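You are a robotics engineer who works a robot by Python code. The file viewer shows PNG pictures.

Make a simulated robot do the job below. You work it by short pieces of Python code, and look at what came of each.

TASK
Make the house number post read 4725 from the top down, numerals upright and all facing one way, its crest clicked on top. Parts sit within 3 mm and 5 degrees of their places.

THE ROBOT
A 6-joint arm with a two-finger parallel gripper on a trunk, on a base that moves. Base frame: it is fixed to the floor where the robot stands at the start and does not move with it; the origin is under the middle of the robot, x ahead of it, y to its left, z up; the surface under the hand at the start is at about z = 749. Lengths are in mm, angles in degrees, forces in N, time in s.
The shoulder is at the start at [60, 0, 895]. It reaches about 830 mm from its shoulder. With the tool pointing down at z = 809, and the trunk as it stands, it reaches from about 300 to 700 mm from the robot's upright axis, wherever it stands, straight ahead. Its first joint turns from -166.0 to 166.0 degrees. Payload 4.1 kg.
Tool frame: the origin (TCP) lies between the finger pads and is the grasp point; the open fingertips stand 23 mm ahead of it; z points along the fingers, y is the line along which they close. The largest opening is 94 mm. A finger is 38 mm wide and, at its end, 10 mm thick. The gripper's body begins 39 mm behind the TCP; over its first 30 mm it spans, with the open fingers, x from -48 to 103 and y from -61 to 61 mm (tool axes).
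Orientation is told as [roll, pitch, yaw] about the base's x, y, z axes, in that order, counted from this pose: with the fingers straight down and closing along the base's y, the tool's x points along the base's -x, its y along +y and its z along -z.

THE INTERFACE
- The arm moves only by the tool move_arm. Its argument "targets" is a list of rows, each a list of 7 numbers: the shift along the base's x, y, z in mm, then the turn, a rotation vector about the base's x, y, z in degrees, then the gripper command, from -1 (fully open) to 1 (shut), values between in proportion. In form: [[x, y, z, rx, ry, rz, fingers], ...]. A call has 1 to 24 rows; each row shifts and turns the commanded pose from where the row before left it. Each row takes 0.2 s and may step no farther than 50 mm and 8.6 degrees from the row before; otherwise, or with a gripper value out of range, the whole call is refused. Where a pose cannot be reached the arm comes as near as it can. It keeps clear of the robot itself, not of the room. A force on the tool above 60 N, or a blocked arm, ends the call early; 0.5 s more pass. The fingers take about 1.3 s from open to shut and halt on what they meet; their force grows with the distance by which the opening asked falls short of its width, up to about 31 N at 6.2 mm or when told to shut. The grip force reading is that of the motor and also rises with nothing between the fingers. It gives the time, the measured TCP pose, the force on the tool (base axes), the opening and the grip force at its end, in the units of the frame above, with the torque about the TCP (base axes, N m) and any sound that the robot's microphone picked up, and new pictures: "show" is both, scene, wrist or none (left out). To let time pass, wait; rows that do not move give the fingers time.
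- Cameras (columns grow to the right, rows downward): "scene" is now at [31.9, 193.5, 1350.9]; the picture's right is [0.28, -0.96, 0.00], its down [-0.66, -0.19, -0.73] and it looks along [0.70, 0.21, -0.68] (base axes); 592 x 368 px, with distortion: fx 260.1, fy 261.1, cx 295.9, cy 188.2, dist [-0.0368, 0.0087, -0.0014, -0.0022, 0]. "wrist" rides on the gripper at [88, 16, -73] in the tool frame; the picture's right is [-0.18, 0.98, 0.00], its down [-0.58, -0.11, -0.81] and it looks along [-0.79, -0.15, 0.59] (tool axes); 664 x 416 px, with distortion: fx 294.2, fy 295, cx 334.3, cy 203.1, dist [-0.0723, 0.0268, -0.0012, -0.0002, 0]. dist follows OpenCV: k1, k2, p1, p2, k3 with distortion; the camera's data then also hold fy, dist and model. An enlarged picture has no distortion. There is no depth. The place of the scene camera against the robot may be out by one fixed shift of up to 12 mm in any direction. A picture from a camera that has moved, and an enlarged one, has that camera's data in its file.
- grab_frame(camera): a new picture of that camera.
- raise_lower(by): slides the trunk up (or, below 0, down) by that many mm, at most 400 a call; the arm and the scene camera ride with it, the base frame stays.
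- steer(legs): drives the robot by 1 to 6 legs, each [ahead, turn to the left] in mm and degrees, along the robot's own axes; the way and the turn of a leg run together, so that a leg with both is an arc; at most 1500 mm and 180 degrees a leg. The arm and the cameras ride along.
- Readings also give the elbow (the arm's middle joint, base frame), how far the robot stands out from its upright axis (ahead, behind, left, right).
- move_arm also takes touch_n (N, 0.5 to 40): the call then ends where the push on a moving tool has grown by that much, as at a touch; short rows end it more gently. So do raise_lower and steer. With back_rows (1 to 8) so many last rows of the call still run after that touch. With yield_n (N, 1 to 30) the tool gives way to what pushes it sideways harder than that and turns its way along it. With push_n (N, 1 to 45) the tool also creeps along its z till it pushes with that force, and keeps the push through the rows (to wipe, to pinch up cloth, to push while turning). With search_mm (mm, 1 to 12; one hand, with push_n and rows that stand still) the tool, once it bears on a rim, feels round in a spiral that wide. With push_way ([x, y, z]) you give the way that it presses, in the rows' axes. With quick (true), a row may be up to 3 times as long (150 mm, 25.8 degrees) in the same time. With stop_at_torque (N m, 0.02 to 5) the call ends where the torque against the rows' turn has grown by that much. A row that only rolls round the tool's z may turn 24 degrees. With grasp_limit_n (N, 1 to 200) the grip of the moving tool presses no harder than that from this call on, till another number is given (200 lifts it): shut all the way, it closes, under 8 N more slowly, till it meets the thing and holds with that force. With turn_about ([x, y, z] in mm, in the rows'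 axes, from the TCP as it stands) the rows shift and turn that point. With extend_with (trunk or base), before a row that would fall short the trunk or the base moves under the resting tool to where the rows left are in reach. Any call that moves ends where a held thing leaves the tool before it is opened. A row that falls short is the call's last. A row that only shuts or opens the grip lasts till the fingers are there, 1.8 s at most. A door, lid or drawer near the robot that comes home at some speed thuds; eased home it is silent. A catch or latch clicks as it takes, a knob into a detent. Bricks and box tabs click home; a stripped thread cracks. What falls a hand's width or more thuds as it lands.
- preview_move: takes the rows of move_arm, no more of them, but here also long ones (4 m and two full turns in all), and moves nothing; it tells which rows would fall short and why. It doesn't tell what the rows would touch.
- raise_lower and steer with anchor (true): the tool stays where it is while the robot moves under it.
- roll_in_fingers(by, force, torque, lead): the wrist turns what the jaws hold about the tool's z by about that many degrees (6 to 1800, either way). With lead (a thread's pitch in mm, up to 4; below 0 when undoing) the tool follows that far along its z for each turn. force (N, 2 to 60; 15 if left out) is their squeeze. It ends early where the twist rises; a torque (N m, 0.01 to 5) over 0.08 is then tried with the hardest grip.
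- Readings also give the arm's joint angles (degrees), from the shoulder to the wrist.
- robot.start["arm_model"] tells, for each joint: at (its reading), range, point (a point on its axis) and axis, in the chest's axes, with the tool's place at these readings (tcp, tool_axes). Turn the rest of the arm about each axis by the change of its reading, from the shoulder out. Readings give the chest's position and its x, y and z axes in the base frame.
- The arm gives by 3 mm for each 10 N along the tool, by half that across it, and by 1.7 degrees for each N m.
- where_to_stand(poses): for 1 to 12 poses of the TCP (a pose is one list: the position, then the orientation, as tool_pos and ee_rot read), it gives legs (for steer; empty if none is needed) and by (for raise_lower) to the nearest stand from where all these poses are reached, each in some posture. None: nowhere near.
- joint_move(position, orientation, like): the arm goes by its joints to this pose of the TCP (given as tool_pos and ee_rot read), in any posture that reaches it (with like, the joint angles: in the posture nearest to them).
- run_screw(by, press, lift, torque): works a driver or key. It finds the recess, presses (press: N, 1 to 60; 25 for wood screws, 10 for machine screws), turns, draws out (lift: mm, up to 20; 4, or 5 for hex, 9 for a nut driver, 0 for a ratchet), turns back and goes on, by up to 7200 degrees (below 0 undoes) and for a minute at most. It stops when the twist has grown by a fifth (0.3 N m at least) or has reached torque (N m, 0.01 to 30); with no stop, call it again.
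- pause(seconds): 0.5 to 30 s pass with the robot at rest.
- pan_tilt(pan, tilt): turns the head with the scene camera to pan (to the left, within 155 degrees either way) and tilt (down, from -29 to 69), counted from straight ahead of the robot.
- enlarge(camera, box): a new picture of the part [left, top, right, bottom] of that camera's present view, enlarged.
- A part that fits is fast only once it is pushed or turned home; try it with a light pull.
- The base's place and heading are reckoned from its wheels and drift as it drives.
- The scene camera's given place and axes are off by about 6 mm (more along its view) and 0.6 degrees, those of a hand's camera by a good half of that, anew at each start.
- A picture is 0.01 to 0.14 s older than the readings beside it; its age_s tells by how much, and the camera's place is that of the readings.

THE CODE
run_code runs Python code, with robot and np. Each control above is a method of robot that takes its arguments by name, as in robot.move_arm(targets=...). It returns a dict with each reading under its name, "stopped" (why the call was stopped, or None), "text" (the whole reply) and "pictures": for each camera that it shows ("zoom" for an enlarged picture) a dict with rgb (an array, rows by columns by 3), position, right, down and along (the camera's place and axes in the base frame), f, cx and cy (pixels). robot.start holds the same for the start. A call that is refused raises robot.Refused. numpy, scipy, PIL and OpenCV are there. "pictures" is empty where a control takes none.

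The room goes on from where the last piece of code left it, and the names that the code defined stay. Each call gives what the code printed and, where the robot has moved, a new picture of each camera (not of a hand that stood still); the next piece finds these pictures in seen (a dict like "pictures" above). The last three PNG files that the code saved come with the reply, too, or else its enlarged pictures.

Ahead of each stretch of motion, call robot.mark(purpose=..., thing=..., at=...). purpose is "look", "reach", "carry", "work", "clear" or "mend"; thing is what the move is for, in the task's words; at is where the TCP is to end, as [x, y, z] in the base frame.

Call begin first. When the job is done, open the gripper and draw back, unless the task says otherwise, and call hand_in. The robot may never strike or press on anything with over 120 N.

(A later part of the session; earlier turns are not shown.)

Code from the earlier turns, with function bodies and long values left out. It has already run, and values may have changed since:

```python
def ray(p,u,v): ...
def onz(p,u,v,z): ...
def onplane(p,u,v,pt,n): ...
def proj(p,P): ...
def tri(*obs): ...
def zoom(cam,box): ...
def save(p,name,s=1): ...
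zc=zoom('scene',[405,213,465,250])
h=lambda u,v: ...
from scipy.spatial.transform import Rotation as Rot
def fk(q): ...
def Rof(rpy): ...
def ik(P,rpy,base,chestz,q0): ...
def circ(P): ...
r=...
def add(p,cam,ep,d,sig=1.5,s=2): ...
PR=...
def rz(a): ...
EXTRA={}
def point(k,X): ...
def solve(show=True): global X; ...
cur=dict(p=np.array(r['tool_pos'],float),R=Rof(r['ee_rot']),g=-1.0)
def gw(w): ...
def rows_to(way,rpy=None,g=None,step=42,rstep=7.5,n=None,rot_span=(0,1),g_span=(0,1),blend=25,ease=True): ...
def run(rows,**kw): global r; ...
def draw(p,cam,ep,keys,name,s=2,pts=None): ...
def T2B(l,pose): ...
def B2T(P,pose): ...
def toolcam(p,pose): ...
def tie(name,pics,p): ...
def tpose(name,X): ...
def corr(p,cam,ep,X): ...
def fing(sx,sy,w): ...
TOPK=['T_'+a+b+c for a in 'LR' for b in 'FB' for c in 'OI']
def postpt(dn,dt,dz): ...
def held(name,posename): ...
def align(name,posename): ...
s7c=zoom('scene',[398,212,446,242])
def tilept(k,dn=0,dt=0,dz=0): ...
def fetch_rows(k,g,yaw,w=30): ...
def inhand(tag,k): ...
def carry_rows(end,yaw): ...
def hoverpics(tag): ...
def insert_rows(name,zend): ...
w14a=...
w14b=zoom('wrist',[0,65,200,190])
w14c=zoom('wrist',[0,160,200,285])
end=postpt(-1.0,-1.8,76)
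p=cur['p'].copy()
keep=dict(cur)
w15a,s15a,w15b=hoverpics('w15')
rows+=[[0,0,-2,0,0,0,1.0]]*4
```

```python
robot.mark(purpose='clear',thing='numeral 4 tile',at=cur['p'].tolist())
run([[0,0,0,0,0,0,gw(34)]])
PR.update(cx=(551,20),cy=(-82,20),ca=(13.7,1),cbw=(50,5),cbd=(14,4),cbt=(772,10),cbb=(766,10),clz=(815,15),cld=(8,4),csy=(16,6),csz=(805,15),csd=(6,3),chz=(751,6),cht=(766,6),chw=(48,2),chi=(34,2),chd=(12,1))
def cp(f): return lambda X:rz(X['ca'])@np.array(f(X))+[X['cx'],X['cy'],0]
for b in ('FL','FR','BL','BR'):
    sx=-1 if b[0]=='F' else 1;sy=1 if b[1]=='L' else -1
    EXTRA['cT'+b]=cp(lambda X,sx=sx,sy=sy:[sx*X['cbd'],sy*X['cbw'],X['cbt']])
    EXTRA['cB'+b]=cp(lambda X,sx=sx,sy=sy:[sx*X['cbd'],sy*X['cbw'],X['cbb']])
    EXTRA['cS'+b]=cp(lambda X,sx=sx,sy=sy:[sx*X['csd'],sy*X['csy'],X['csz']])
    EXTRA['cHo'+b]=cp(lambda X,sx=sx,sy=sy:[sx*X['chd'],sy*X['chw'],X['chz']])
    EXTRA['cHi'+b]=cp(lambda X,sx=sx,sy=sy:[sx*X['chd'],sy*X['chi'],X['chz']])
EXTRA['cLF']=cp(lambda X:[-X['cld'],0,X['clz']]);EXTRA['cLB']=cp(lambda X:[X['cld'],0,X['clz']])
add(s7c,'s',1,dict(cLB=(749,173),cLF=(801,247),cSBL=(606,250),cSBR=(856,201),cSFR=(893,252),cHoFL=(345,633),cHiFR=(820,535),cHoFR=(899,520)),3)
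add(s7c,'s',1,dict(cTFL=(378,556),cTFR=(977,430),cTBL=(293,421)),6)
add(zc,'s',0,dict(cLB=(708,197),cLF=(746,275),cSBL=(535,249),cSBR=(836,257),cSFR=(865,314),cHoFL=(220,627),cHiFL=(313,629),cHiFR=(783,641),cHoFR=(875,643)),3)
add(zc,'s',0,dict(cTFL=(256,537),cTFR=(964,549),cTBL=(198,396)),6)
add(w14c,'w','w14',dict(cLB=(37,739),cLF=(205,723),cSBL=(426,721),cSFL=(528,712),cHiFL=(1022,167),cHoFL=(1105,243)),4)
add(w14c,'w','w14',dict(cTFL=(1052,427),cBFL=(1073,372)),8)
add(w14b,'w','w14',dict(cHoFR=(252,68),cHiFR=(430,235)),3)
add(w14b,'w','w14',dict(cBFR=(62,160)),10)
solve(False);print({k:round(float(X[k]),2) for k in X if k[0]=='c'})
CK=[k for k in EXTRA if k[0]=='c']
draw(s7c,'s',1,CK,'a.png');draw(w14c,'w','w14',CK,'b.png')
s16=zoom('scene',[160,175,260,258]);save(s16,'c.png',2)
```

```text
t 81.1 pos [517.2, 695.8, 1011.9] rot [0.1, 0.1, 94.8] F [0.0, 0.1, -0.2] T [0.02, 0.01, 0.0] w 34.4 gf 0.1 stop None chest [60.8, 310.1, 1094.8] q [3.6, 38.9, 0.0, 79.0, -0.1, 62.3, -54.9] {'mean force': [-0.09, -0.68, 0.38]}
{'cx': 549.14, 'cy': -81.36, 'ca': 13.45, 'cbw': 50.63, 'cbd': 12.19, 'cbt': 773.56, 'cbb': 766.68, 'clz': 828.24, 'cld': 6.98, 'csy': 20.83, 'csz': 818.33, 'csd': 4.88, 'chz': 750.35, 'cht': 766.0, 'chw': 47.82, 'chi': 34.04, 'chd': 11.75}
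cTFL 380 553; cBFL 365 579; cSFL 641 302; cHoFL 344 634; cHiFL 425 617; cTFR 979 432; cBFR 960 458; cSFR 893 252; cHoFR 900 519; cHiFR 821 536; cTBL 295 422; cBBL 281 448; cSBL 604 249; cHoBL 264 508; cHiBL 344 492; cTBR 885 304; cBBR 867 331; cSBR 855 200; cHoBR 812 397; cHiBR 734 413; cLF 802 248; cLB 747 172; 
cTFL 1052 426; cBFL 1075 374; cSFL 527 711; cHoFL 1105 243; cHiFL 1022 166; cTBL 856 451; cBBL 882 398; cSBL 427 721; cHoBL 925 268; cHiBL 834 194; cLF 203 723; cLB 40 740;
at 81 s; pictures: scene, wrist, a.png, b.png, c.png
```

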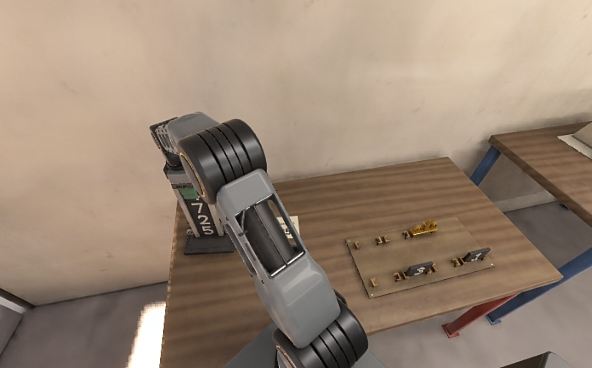

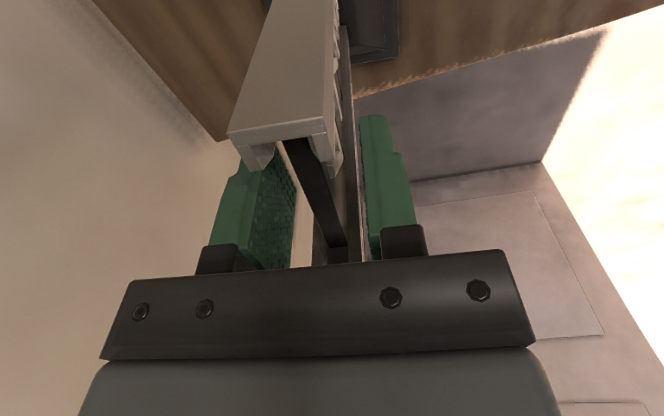

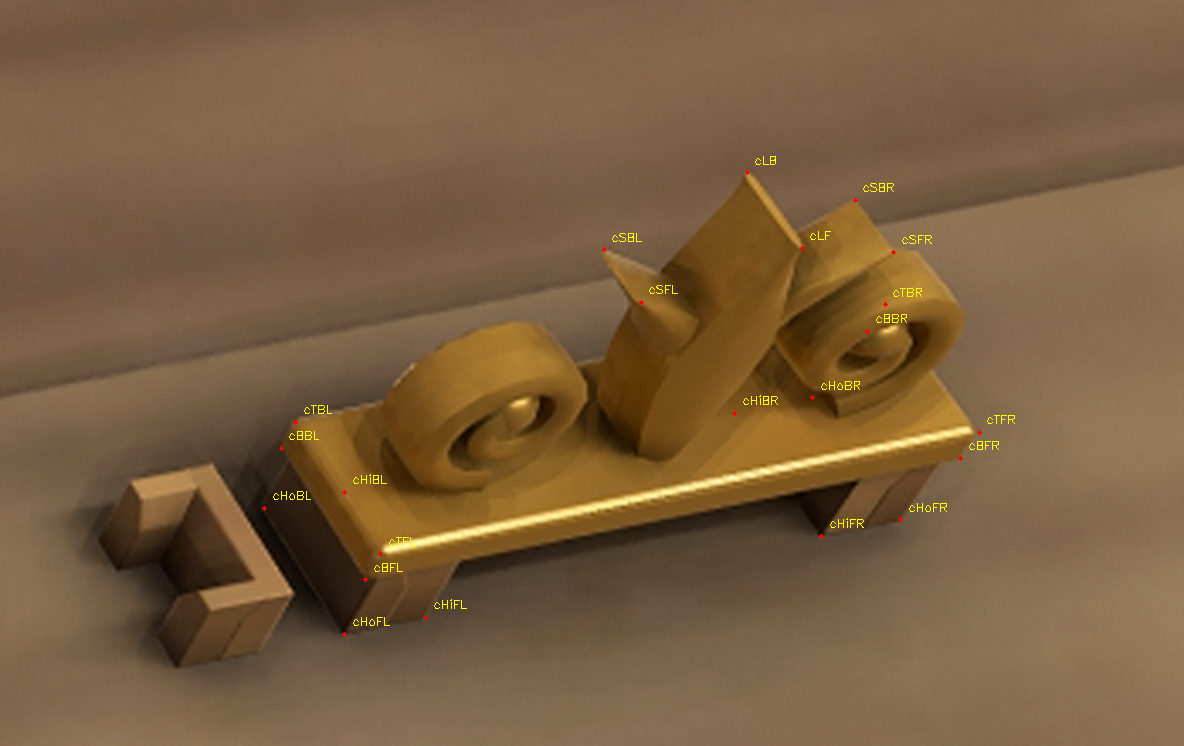

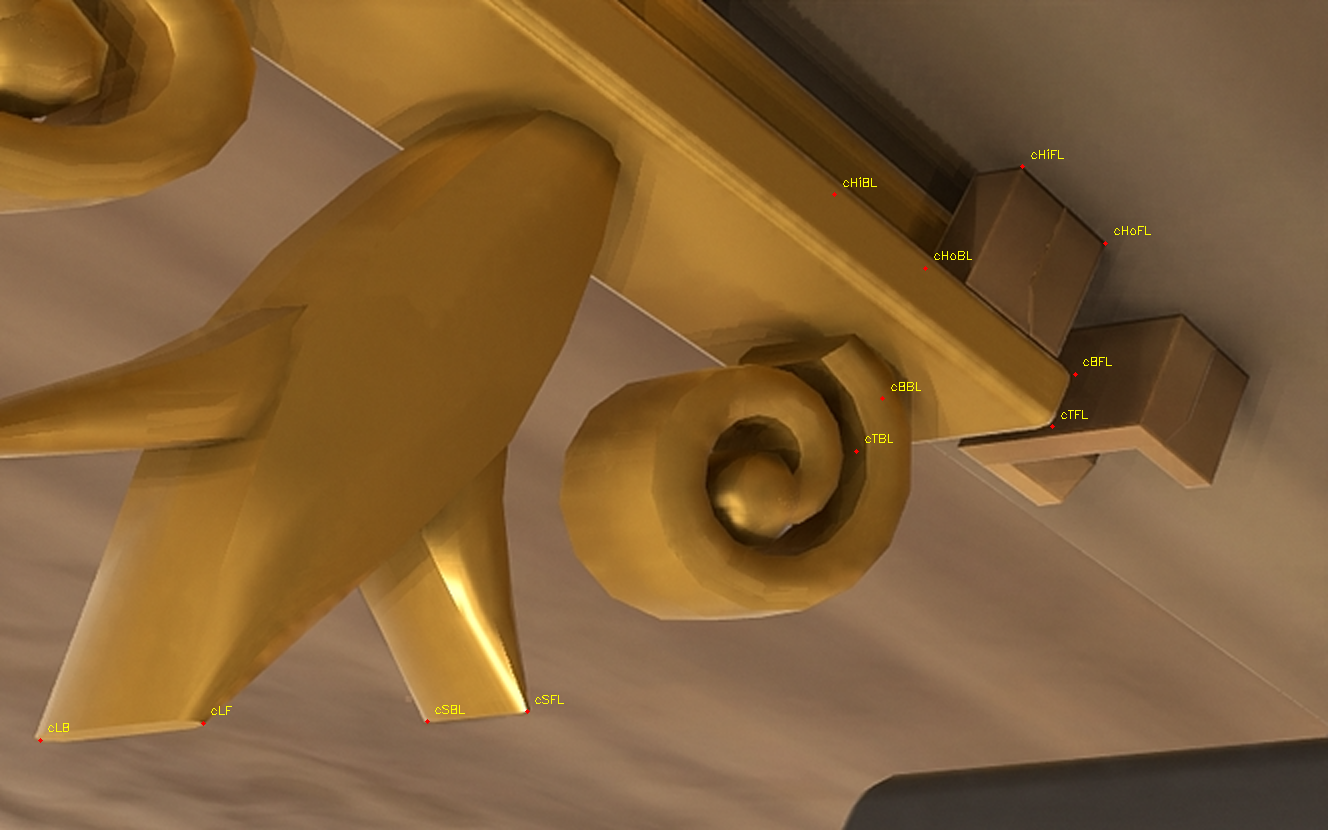

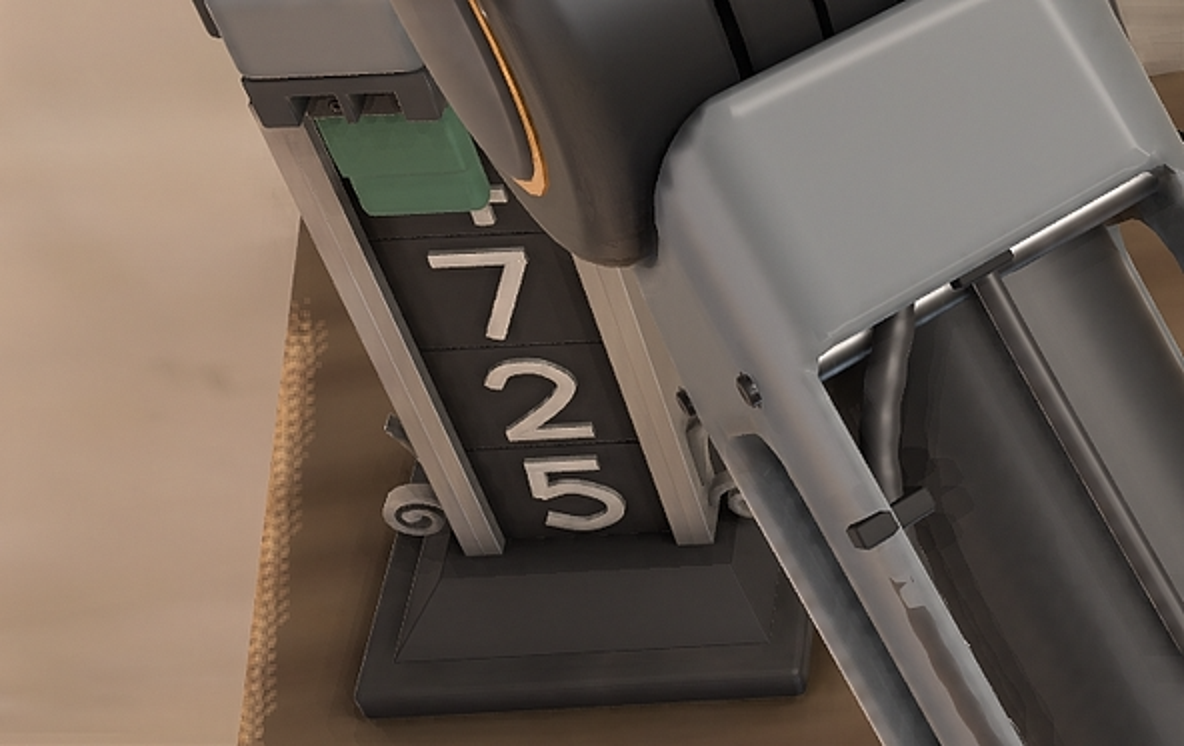

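```python
gc=np.array([X['cx'],X['cy'],X['cbt']+25])
p=cur['p'].copy()
rows=rows_to([[p[0],p[1],X['ptop']+80],gc+[-5,70,135],gc+[0,0,70]],[0,0,103.6],gw(36),step=49.5,blend=[40,50],rot_span=(.2,.9))
rows+=[[0,0,dz,0,0,0,gw(36)] for dz in (-22,-22,-17,-9)]
print(len(rows));Q=p+np.cumsum(np.array(rows)[:,:3],0);print(Q[:6].round(0).tolist(),Q[-8:].round(0).tolist())
print(ik(gc,[0,0,103.7],[60.8,310,43.4],1094.8,[90,50,0,90,0,30,-150]))
pv=robot.preview_move(targets=rows[:24])['text'];print(pv)
rv=np.array(rows)[:,3:6].sum(0)
pv2=robot.preview_move(targets=[[*map(float,gc+[0,0,70]-p),*map(float,rv),0.2],[0,0,-70,0,0,0,.2]])['text'];print(pv2)
```

```text
25
[[517.0, 696.0, 1028.0], [517.0, 696.0, 1062.0], [518.0, 675.0, 1099.0], [520.0, 630.0, 1091.0], [521.0, 584.0, 1080.0], [523.0, 538.0, 1069.0]] [[544.0, -6.0, 929.0], [547.0, -45.0, 903.0], [548.0, -69.0, 880.0], [549.0, -81.0, 869.0], [549.0, -81.0, 847.0], [549.0, -81.0, 825.0], [549.0, -81.0, 808.0], [549.0, -81.0, 799.0]]
(array([  87.6 ,   79.04,    0.  ,   42.08,    0.  ,   58.88, -147.9 ]), 0.0)
every row is in reach
every row is in reach
at 81 s; pictures: scene, wrist
```

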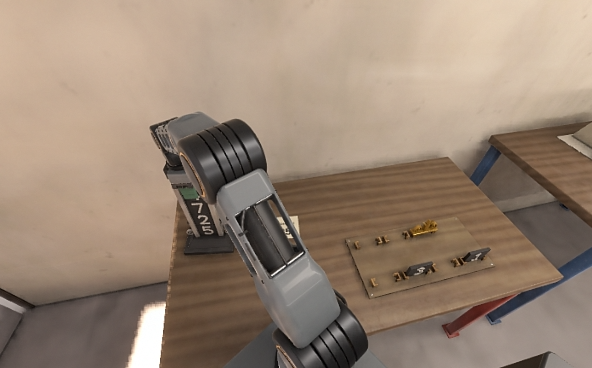

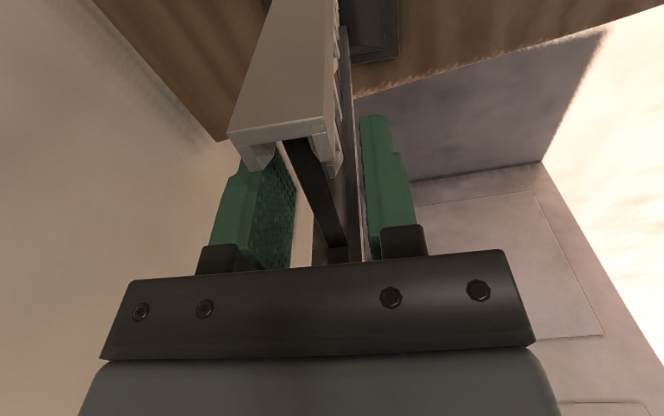

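```python
rows=rows[:-4]+[[0,0,dz,0,0,0,gw(36)] for dz in (-30,-27,-13)]
robot.mark(purpose='reach',thing='crest',at=gc.tolist())
run(rows)
W17=robot.grab_frame(camera='wrist')['pictures']['wrist'];tie('w17',[W17],cur['p'])
w17a=zoom('wrist',[190,20,440,176]);w17b=zoom('wrist',[190,130,440,286])
draw(w17a,'w','w17',CK,'a.png');draw(w17b,'w','w17',CK,'b.png')
```

```text
t 86.3 pos [548.8, -81.0, 796.5] rot [-0.2, 0.0, 103.2] F [0.7, 0.5, -0.9] T [0.0, -0.01, -0.02] w 35.2 gf 0.0 stop None chest [60.9, 309.8, 1094.8] q [87.7, 78.8, 0.0, 42.8, 0.2, 58.1, -147.7] {}
cHiFL 888 786; cTFR 722 75; cBFR 725 24; cHiFR 771 170; cHiBL 682 813; cTBR 325 159; cBBR 344 106; cHoBR 406 39; cHiBR 474 229; 
cTFL 925 462; cBFL 921 411; cSFL 820 746; cHoFL 907 283; cHiFL 891 202; cSFR 694 442; cTBL 706 485; cBBL 708 434; cSBL 696 756; cHoBL 709 308; cHiBL 682 230; cSBR 525 461; cLF 801 759; cLB 583 776;
at 86 s; pictures: scene, wrist, a.png, b.png
```

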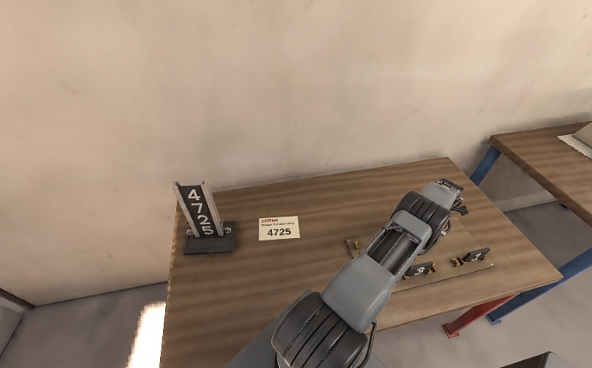

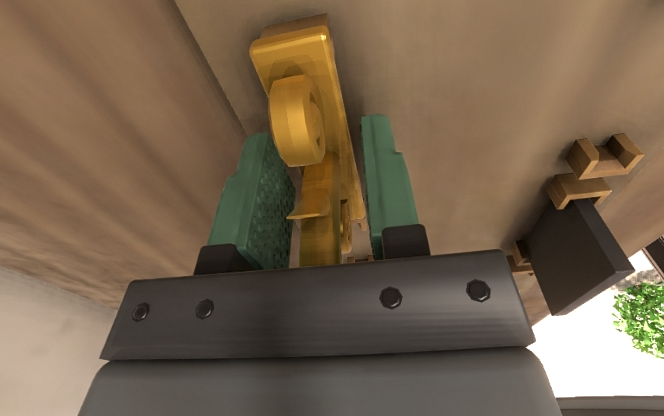

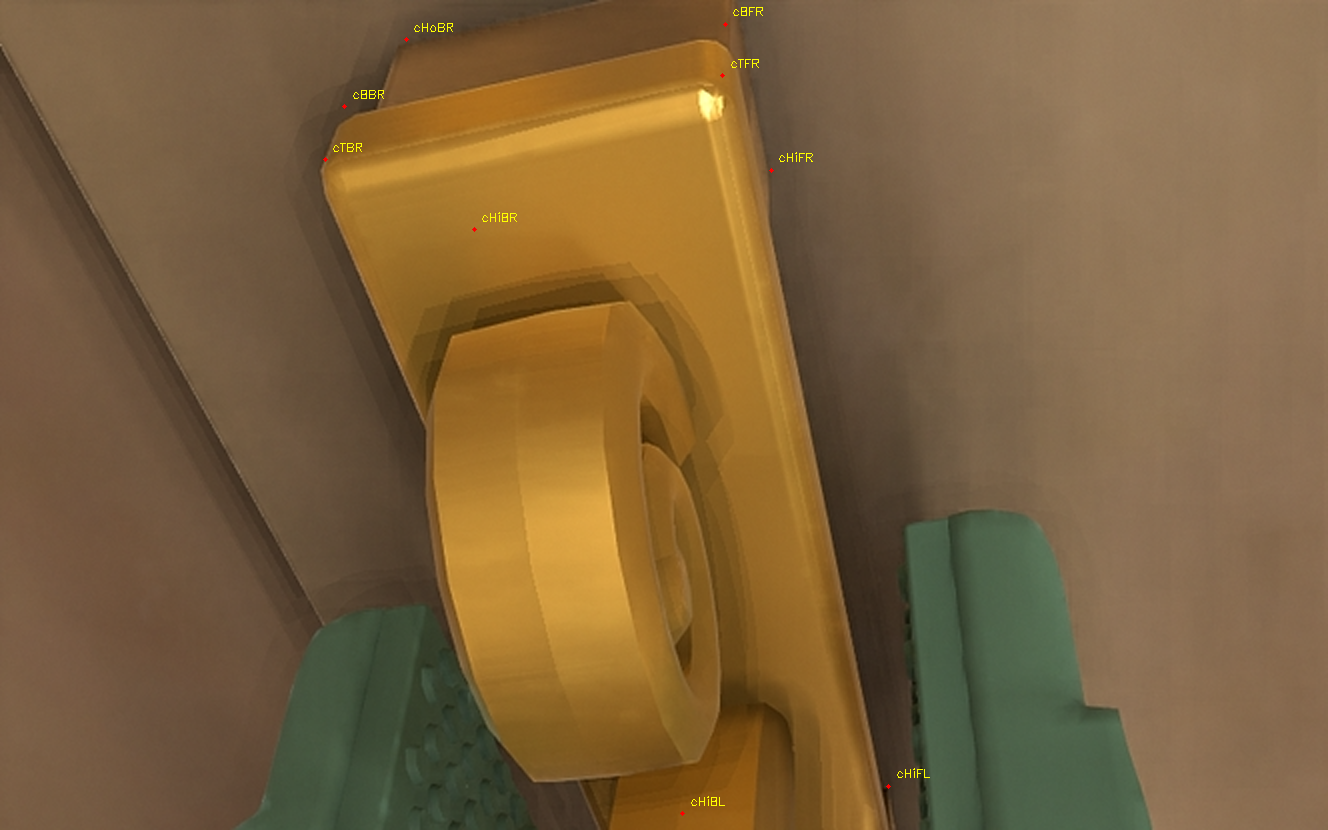

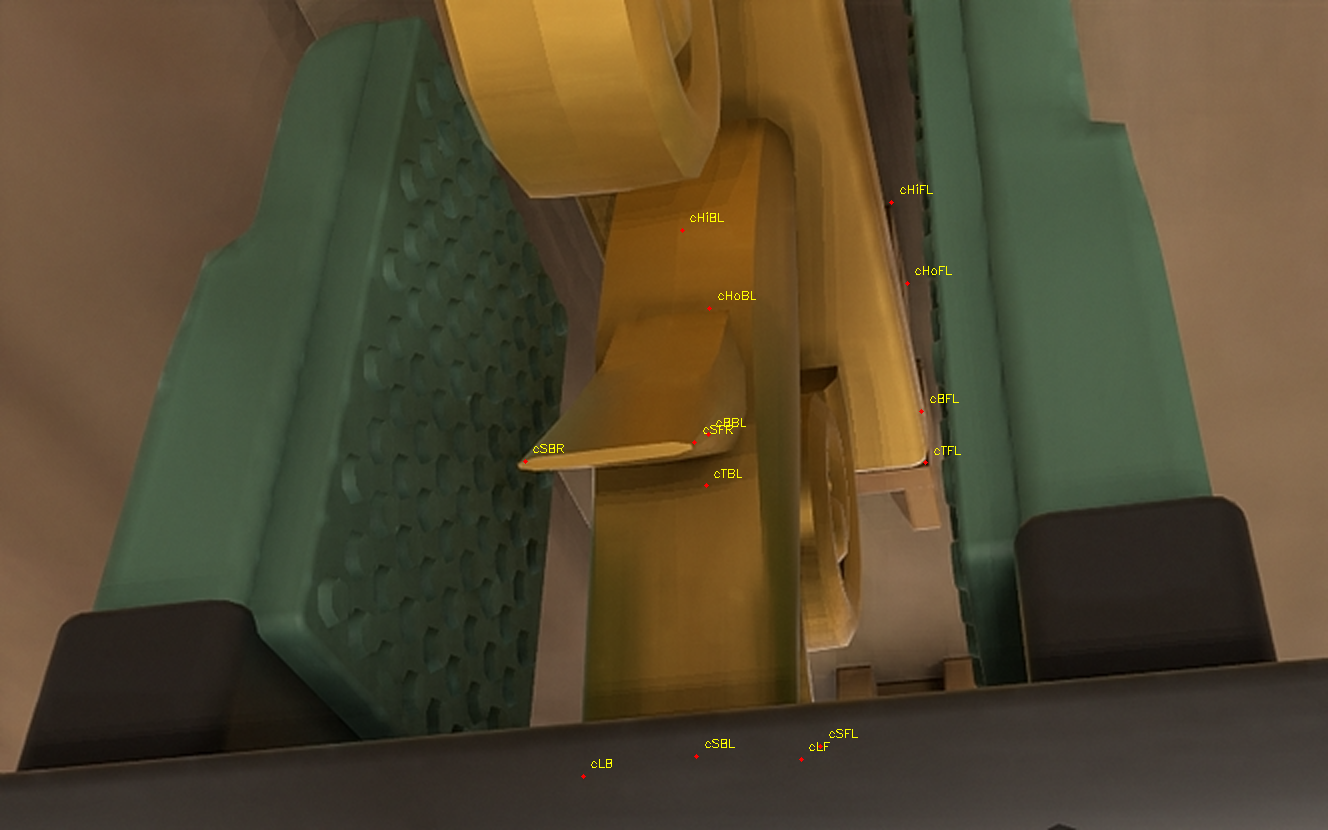

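```python
add(w17b,'w','w17',dict(cSBR=(518,465),cSFR=(695,446)),4);add(w17b,'w','w17',dict(cTFL=(927,464)),6)
add(w17a,'w','w17',dict(cHoBR=(402,45)),4)
solve(False);print({k:round(float(X[k]),2) for k in X if k[0]=='c'})
tp=tpose('w17',X);lc=B2T([X['cx'],X['cy'],X['cbt']],tp);print('bar top centre in tool',lc,'fz',X['fz'])
dz=max(0,25.0-lc[2]);print(dz)
robot.mark(purpose='reach',thing='crest',at=(cur['p']+[0,0,dz]).tolist())
run([[0,0,float(dz),0,0,0,gw(28)],[0,0,0,0,0,0,1.0]])
W18=robot.grab_frame(camera='wrist')['pictures']['wrist'];tie('w18',[W18],cur['p'])
w18a=zoom('wrist',[190,10,440,166]);w18b=zoom('wrist',[190,130,440,286])
draw(w18a,'w','w18',CK,'a.png');draw(w18b,'w','w18',CK,'b.png')
```

```text
{'cx': 549.18, 'cy': -81.32, 'ca': 13.49, 'cbw': 50.62, 'cbd': 12.27, 'cbt': 773.63, 'cbb': 766.77, 'clz': 828.28, 'cld': 6.98, 'csy': 20.84, 'csz': 818.37, 'csd': 4.98, 'chz': 750.44, 'cht': 766.0, 'chw': 47.8, 'chi': 34.03, 'chd': 11.8}
bar top centre in tool [ 0.23 -0.31 22.73] fz 22.389835610207744
2.268455274105733
t 87.2 pos [550.3, -81.5, 797.9] rot [-0.2, 0.1, 103.2] F [0.5, -0.3, 0.0] T [-0.04, 0.04, 0.01] w 13.6 gf 31.1 stop None chest [60.8, 309.9, 1094.8] q [87.7, 78.5, 0.0, 43.1, 0.2, 58.2, -147.7] {}
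cTFR 750 130; cBFR 751 80; cHoFR 754 24; cHiFR 790 223; cTBR 356 213; cBBR 373 161; cHoBR 431 95; cHiBR 495 282; 
cTFL 937 455; cBFL 933 404; cSFL 839 732; cHoFL 918 278; cHiFL 903 197; cSFR 724 428; cTBL 718 478; cBBL 719 428; cSBL 714 742; cHoBL 721 302; cHiBL 694 225; cSBR 552 447; cLF 823 742; cLB 608 759;
at 87 s; pictures: scene, wrist, a.png, b.png
```

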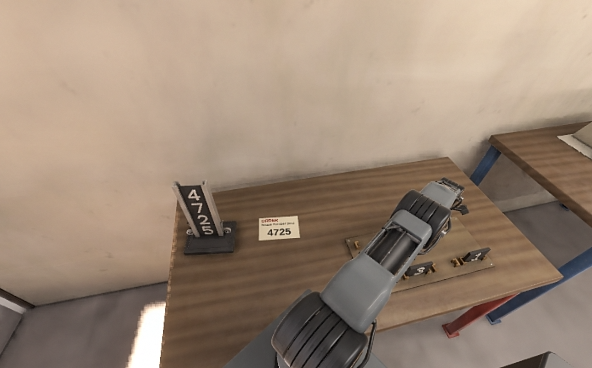

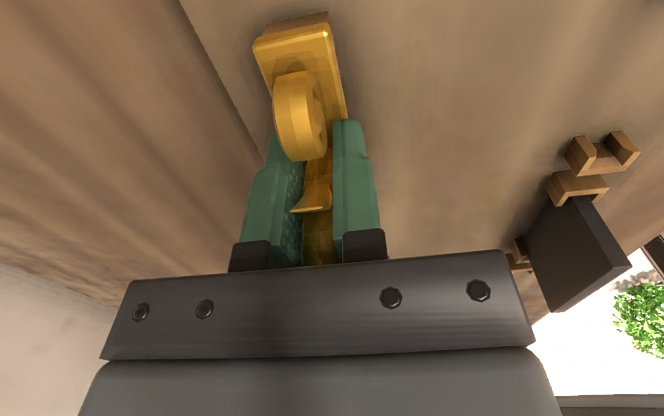

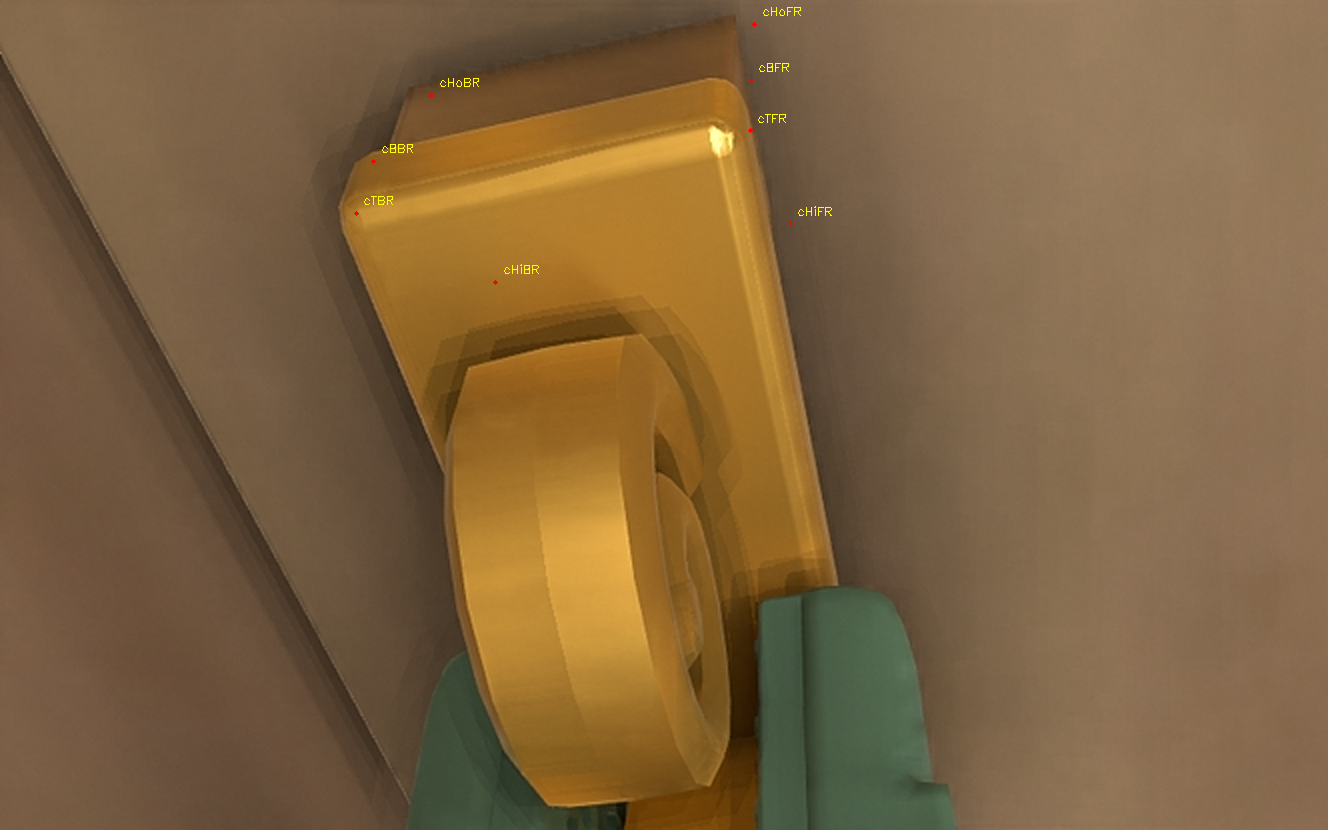

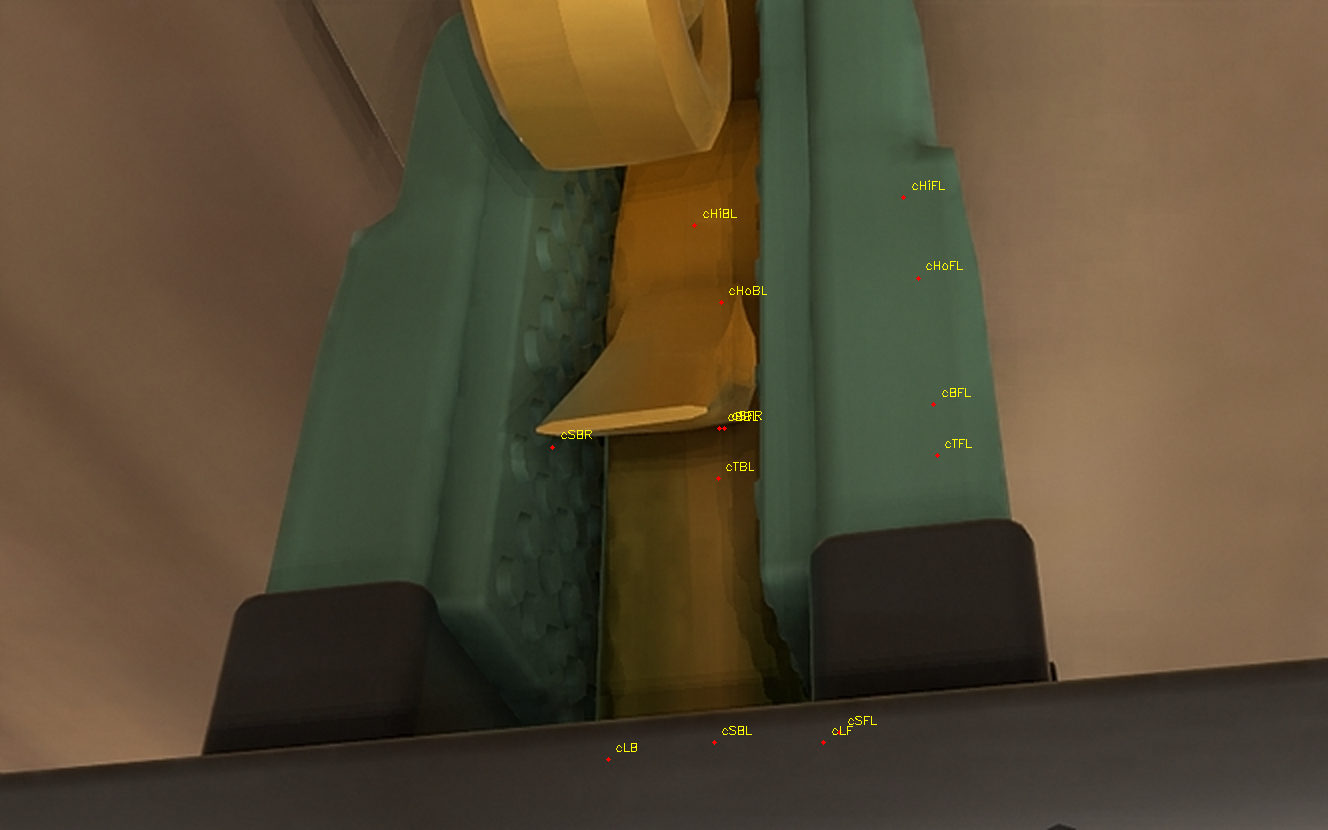

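```python
robot.mark(purpose='carry',thing='crest',at=postpt(-.5,0,32).tolist())
end=postpt(-0.8,-.5,62)
p=cur['p'].copy();keep=dict(cur)
rows=[[0,0,dz,0,0,0,1.0] for dz in (4.,9.,16.)]
cur['p']=p+[0,0,29]
rows+=rows_to([p+[0,0,110],end+rz(X['pa'])@[-5,-160,20],end],[0,0,90+X['pa']],1.0,step=49.5,blend=[40,80],rot_span=(.15,.9))
cur.update(keep);print(len(rows),(p+np.cumsum(np.array(rows)[:,:3],0))[-8:].round(0).tolist())
run(rows)
W19=robot.grab_frame(camera='wrist')['pictures']['wrist'];tie('w19',[W19],cur['p'])
w19a=zoom('wrist',[200,0,420,138]);w19b=zoom('wrist',[190,130,440,286]);s19=zoom('scene',[160,152,220,192])
def heldc(name,posename):
    for k,s in dict(x=(0,3),y=(0,1),z=(25,3),rx=(0,.7),ry=(0,1.5),rz=(0,.5)).items(): PR[name+k]=s;X[name+k]=s[0]
    def mk(key):
        def f(X):
            l=(point(key,X)-[X['cx'],X['cy'],X['cbt']])@rz(X['ca'])
            l=np.array([-l[1],-l[0],-l[2]])
            l=Rot.from_rotvec(np.radians([X[name+'rx'],X[name+'ry'],X[name+'rz']])).as_matrix()@l+[X[name+'x'],X[name+'y'],X[name+'z']]
            return T2B(l,tpose(posename,X))
        return f
    ks=[k for k in CK if k[1] in 'TBSL']
    for k in ks: EXTRA[name+k]=mk(k)
    return [name+k for k in ks]
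HK=heldc('k','w19')
draw(w19a,'w','w19',TOPK+HK,'a.png');draw(w19b,'w','w19',HK,'b.png');draw(s19,'s',1,TOPK[:4]+HK,'c.png')
```

```text
23 [[531.0, 407.0, 1067.0], [530.0, 453.0, 1082.0], [528.0, 500.0, 1095.0], [526.0, 548.0, 1101.0], [524.0, 596.0, 1101.0], [521.0, 644.0, 1096.0], [520.0, 679.0, 1091.0], [519.0, 696.0, 1089.0]]
t 92.4 pos [515.4, 697.0, 1086.2] rot [0.2, -0.1, 94.6] F [-0.2, -0.3, -2.2] T [-0.01, 0.03, -0.01] w 13.6 gf 31.1 stop None chest [60.8, 310.0, 1094.8] q [3.4, 34.2, 0.0, 73.5, 0.1, 72.3, -54.6] {}
T_RFO 714 2; T_RFI 759 224; T_RBO 370 80; T_RBI 444 289; kcTFR 768 194; kcBFR 769 138; kcTBR 326 288; kcBBR 347 230; 
kcTFL 925 447; kcBFL 921 396; kcSFL 826 722; kcSFR 706 415; kcTBL 706 471; kcBBL 707 421; kcSBL 701 732; kcSBR 536 435; kcLF 808 730; kcLB 593 748; 
T_LFO 245 648; T_LFI 339 644; T_LBO 286 538; T_LBI 378 535; kcTFL 133 508; kcBFL 149 542; kcSFL 252 233; kcTFR 840 478; kcBFR 851 512; kcSFR 555 221; kcTBL 178 394; kcBBL 194 428; kcSBL 270 187; kcTBR 869 366; kcBBR 880 399; kcSBR 570 176; kcLF 378 182; kcLB 402 118;
at 92 s; pictures: scene, wrist, a.png, b.png, c.png
```

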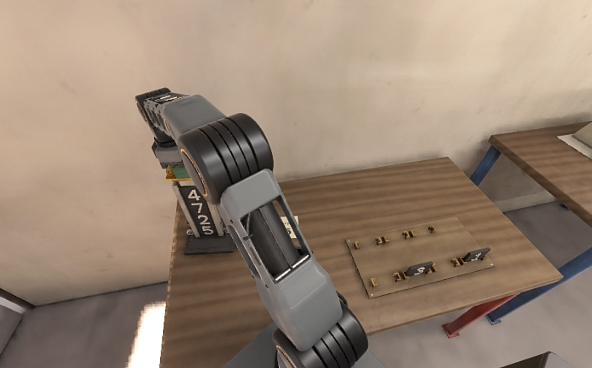

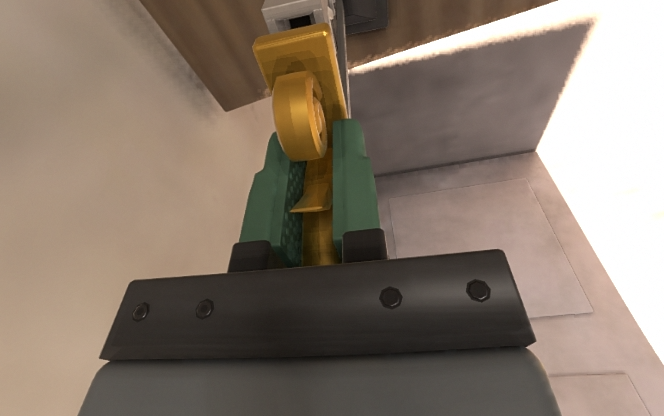

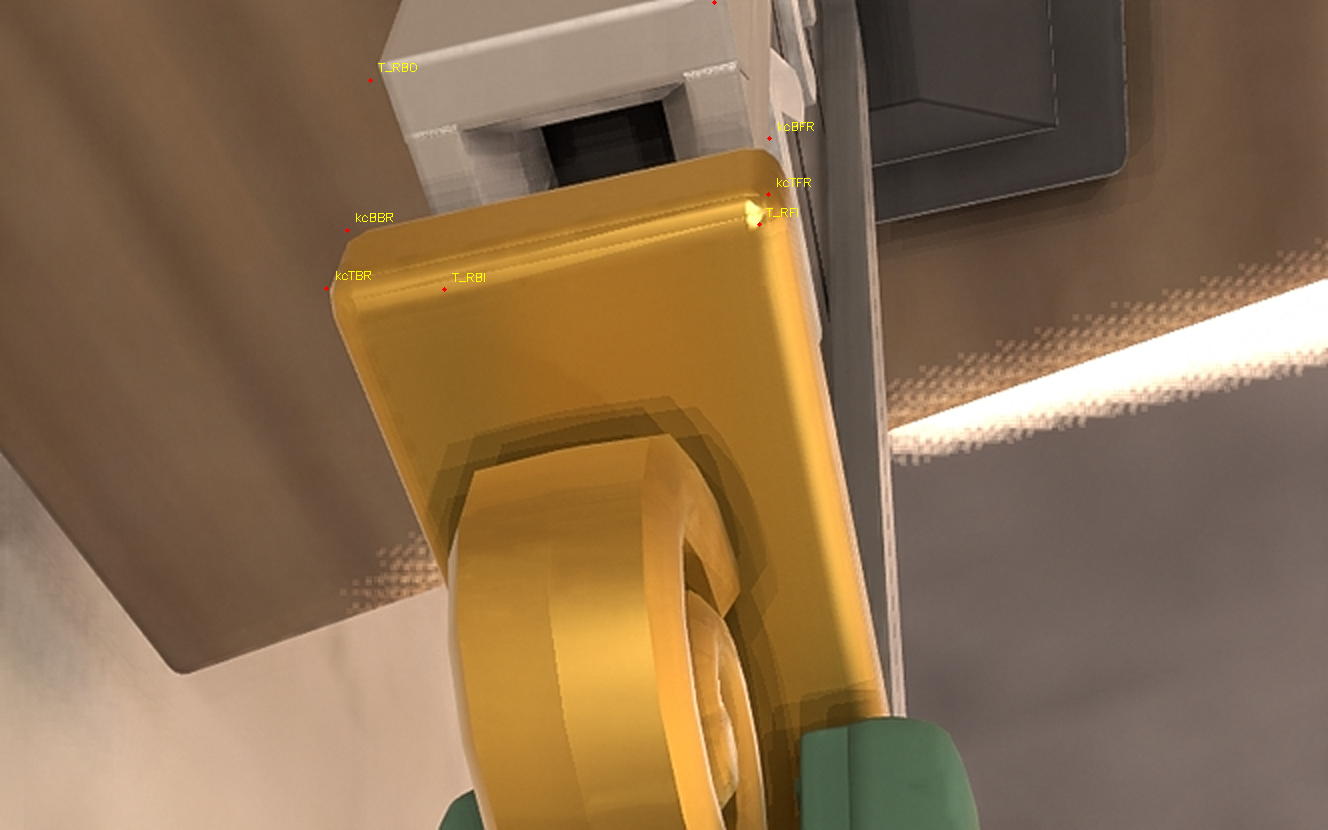

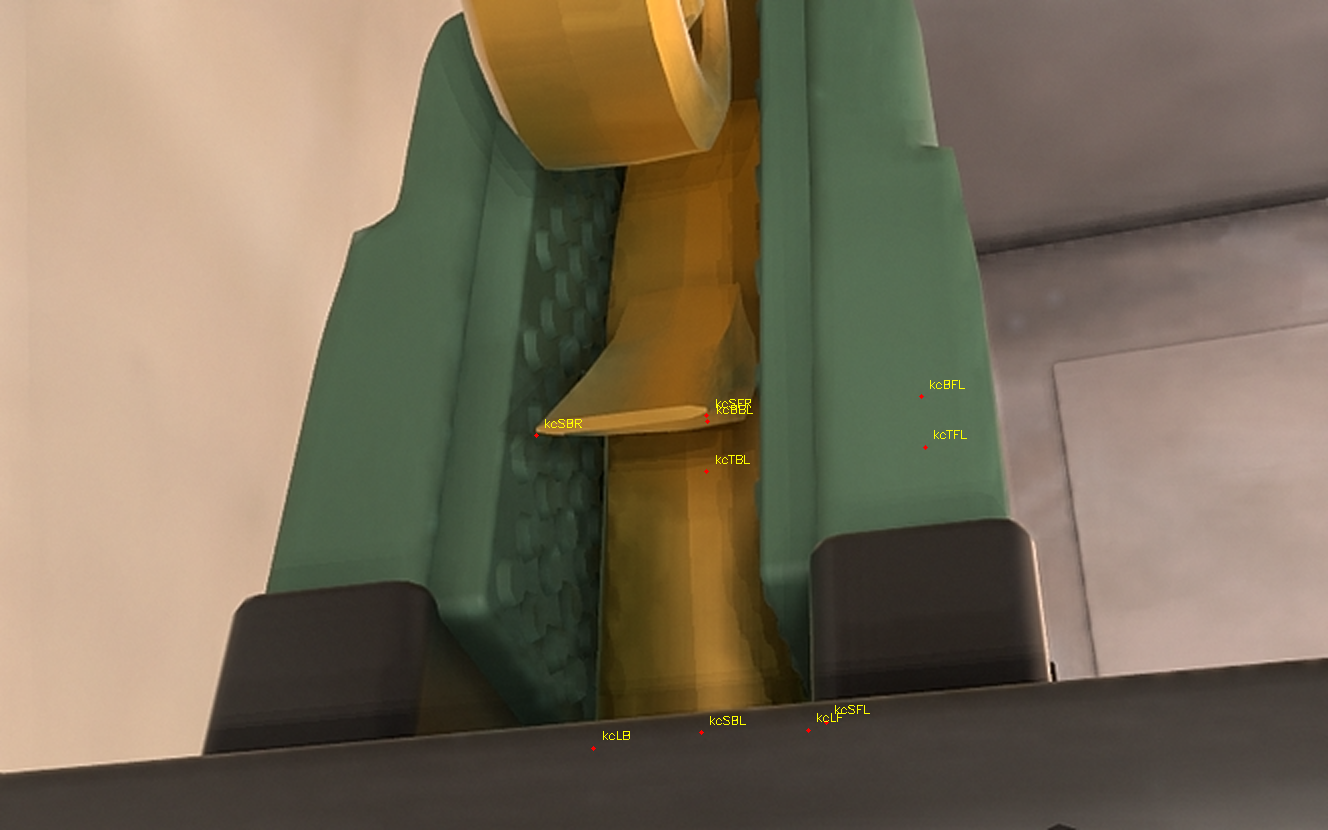

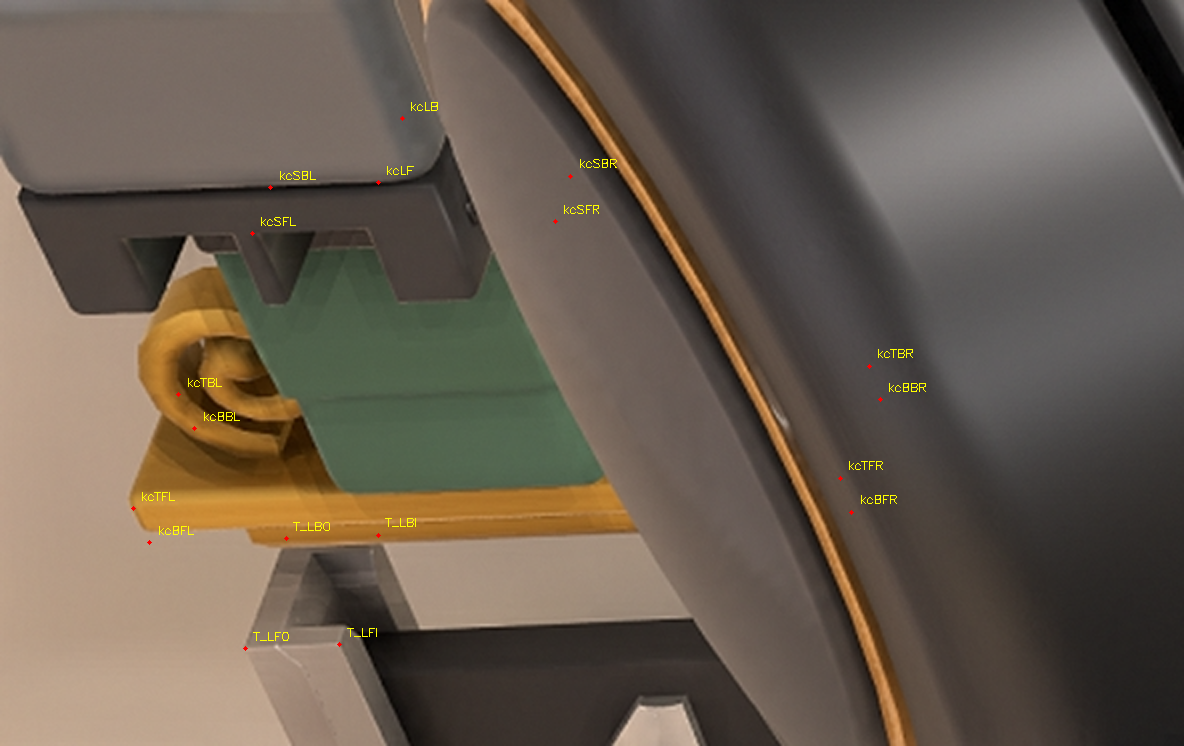

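```python
for i in range(3): PR['w19e%d'%i]=(0,1.2)
add(w19a,'w','w19',{'T_RBO':(381,62),'P_FL':(1056,127)},3)
add(w19a,'w','w19',{'kcTFR':(776,198),'kcBFR':(772,142),'kcTBR':(328,292),'kcBBR':(349,234)},8)
add(w19b,'w','w19',{'kcSBR':(536,431),'kcSFR':(707,412)},4)
add(s19,'s',1,{'kcTFL':(128,497),'kcBFL':(144,531)},4)
solve(False);print({k:round(float(X[k]),2) for k in X if k[0]=='k' or k.startswith('w19') or k in('px','py','pa','ptop')})
loc=lambda P:(np.array(P)-[X['px'],X['py'],X['ptop']])@rz(X['pa'])
bb=loc([point('kcB'+k,X) for k in ('FL','FR','BL','BR')]);print(bb,bb.mean(0))
q=corr(s19,'s',1,X)
print('tongue corner',loc(onplane(q,*h(256,545),postpt(bb.mean(0)[0]-4.7,0,0),rz(X['pa'])@[1,0,0])))
print('tile4 top',loc(onplane(q,*h(550,623),postpt(4.7,0,0),rz(X['pa'])@[1,0,0])))
```

```text
{'px': 519.46, 'py': 696.28, 'pa': 4.55, 'ptop': 1027.07, 'w19e0': 0.76, 'w19r0': -0.02, 'w19e1': 0.6, 'w19r1': 0.01, 'w19e2': 0.79, 'w19r2': 0.01, 'kx': -0.09, 'ky': -0.02, 'kz': 24.83, 'krx': 0.07, 'kry': -0.39, 'krz': 0.13}
[[-15.6   52.17  28.57]
 [-15.53 -48.8   27.96]
 [  9.11  52.19  28.56]
 [  9.18 -48.78  27.95]] [-3.21  1.7  28.26]
tongue corner [-7.91 41.63 17.61]
tile4 top [  4.7   10.24 -13.66]
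at 92 s; pictures: none, as the robot has not moved
```

```python
c=bb.mean(0);off=rz(X['pa'])@[-c[0]-.3,-c[1],0];zseat=cur['p'][2]-c[2];print(off,zseat)
rv=np.degrees(Rot.from_matrix(Rof([0,0,90+X['pa']])@cur['R'].T).as_rotvec())
rows=[[*(off/2+[0,0,-4]),*(rv/2),1.0],[*(off/2+[0,0,-4]),*(rv/2),1.0]]+[[0,0,-4,0,0,0,1.]]*2+[[0,0,-2,0,0,0,1.]]*7
rows=[[float(v) for v in x] for x in rows]
robot.mark(purpose='carry',thing='crest onto the post',at=[*map(float,(cur['p']+off)[:2]),float(zseat)])
run(rows,touch_n=8);print(r['text'])
W20=robot.grab_frame(camera='wrist')['pictures']['wrist'];tie('w20',[W20],cur['p'])
w20a=zoom('wrist',[200,0,420,138]);s20=zoom('scene',[160,160,220,200])
draw(w20a,'w','w20',TOPK,'a.png');draw(s20,'s',1,TOPK[:4],'b.png')
```

```text
[ 3.04 -1.46  0.  ] 1057.937018721363
t 94.9 pos [520.3, 696.5, 1060.3] rot [0.2, -0.1, 94.6] F [-0.5, 0.1, 0.1] T [-0.03, 0.0, -0.01] w 13.6 gf 30.8 stop None chest [60.6, 310.0, 1094.8] q [3.7, 36.0, 0.0, 75.2, 0.1, 68.8, -54.9] {}
time: 94.9
tool_pos: [520.3, 696.5, 1060.3]
ee_rot: [0.2, -0.1, 94.6]
force: [-0.5, 0.1, 0.1]
ft_torque: [-0.03, 0.0, -0.01]
width: 13.6
gripper_force: 30.8
joint angles: [3.7, 36.0, 0.0, 75.2, 0.1, 68.8, -54.9]
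elbow: [270.5, 487.7, 1325.7]
joints allow a turn about the tool's z of: [220.0, -110.0]
trunk travel left (down, up): [-524.0, 66.0]
robot x, y, heading: [62.1, 310.2, 43.4]
stands out: [653.0, 255.0, 268.0, 268.0]
chest position: [60.6, 310.0, 1094.8]
chest axes: [[0.7259, 0.6878, 0.0001], [-0.6878, 0.7259, -0.0001], [-0.0001, 0.0, 1.0]]
head pan, tilt: [-42.0, 45.9]
T_RFO 789 174; T_RFI 833 411; T_RBO 389 258; T_RBI 471 479; 
T_LFO 246 499; T_LFI 340 495; T_LBO 286 390; T_LBI 378 386;
at 95 s; pictures: scene, wrist, a.png, b.png
```

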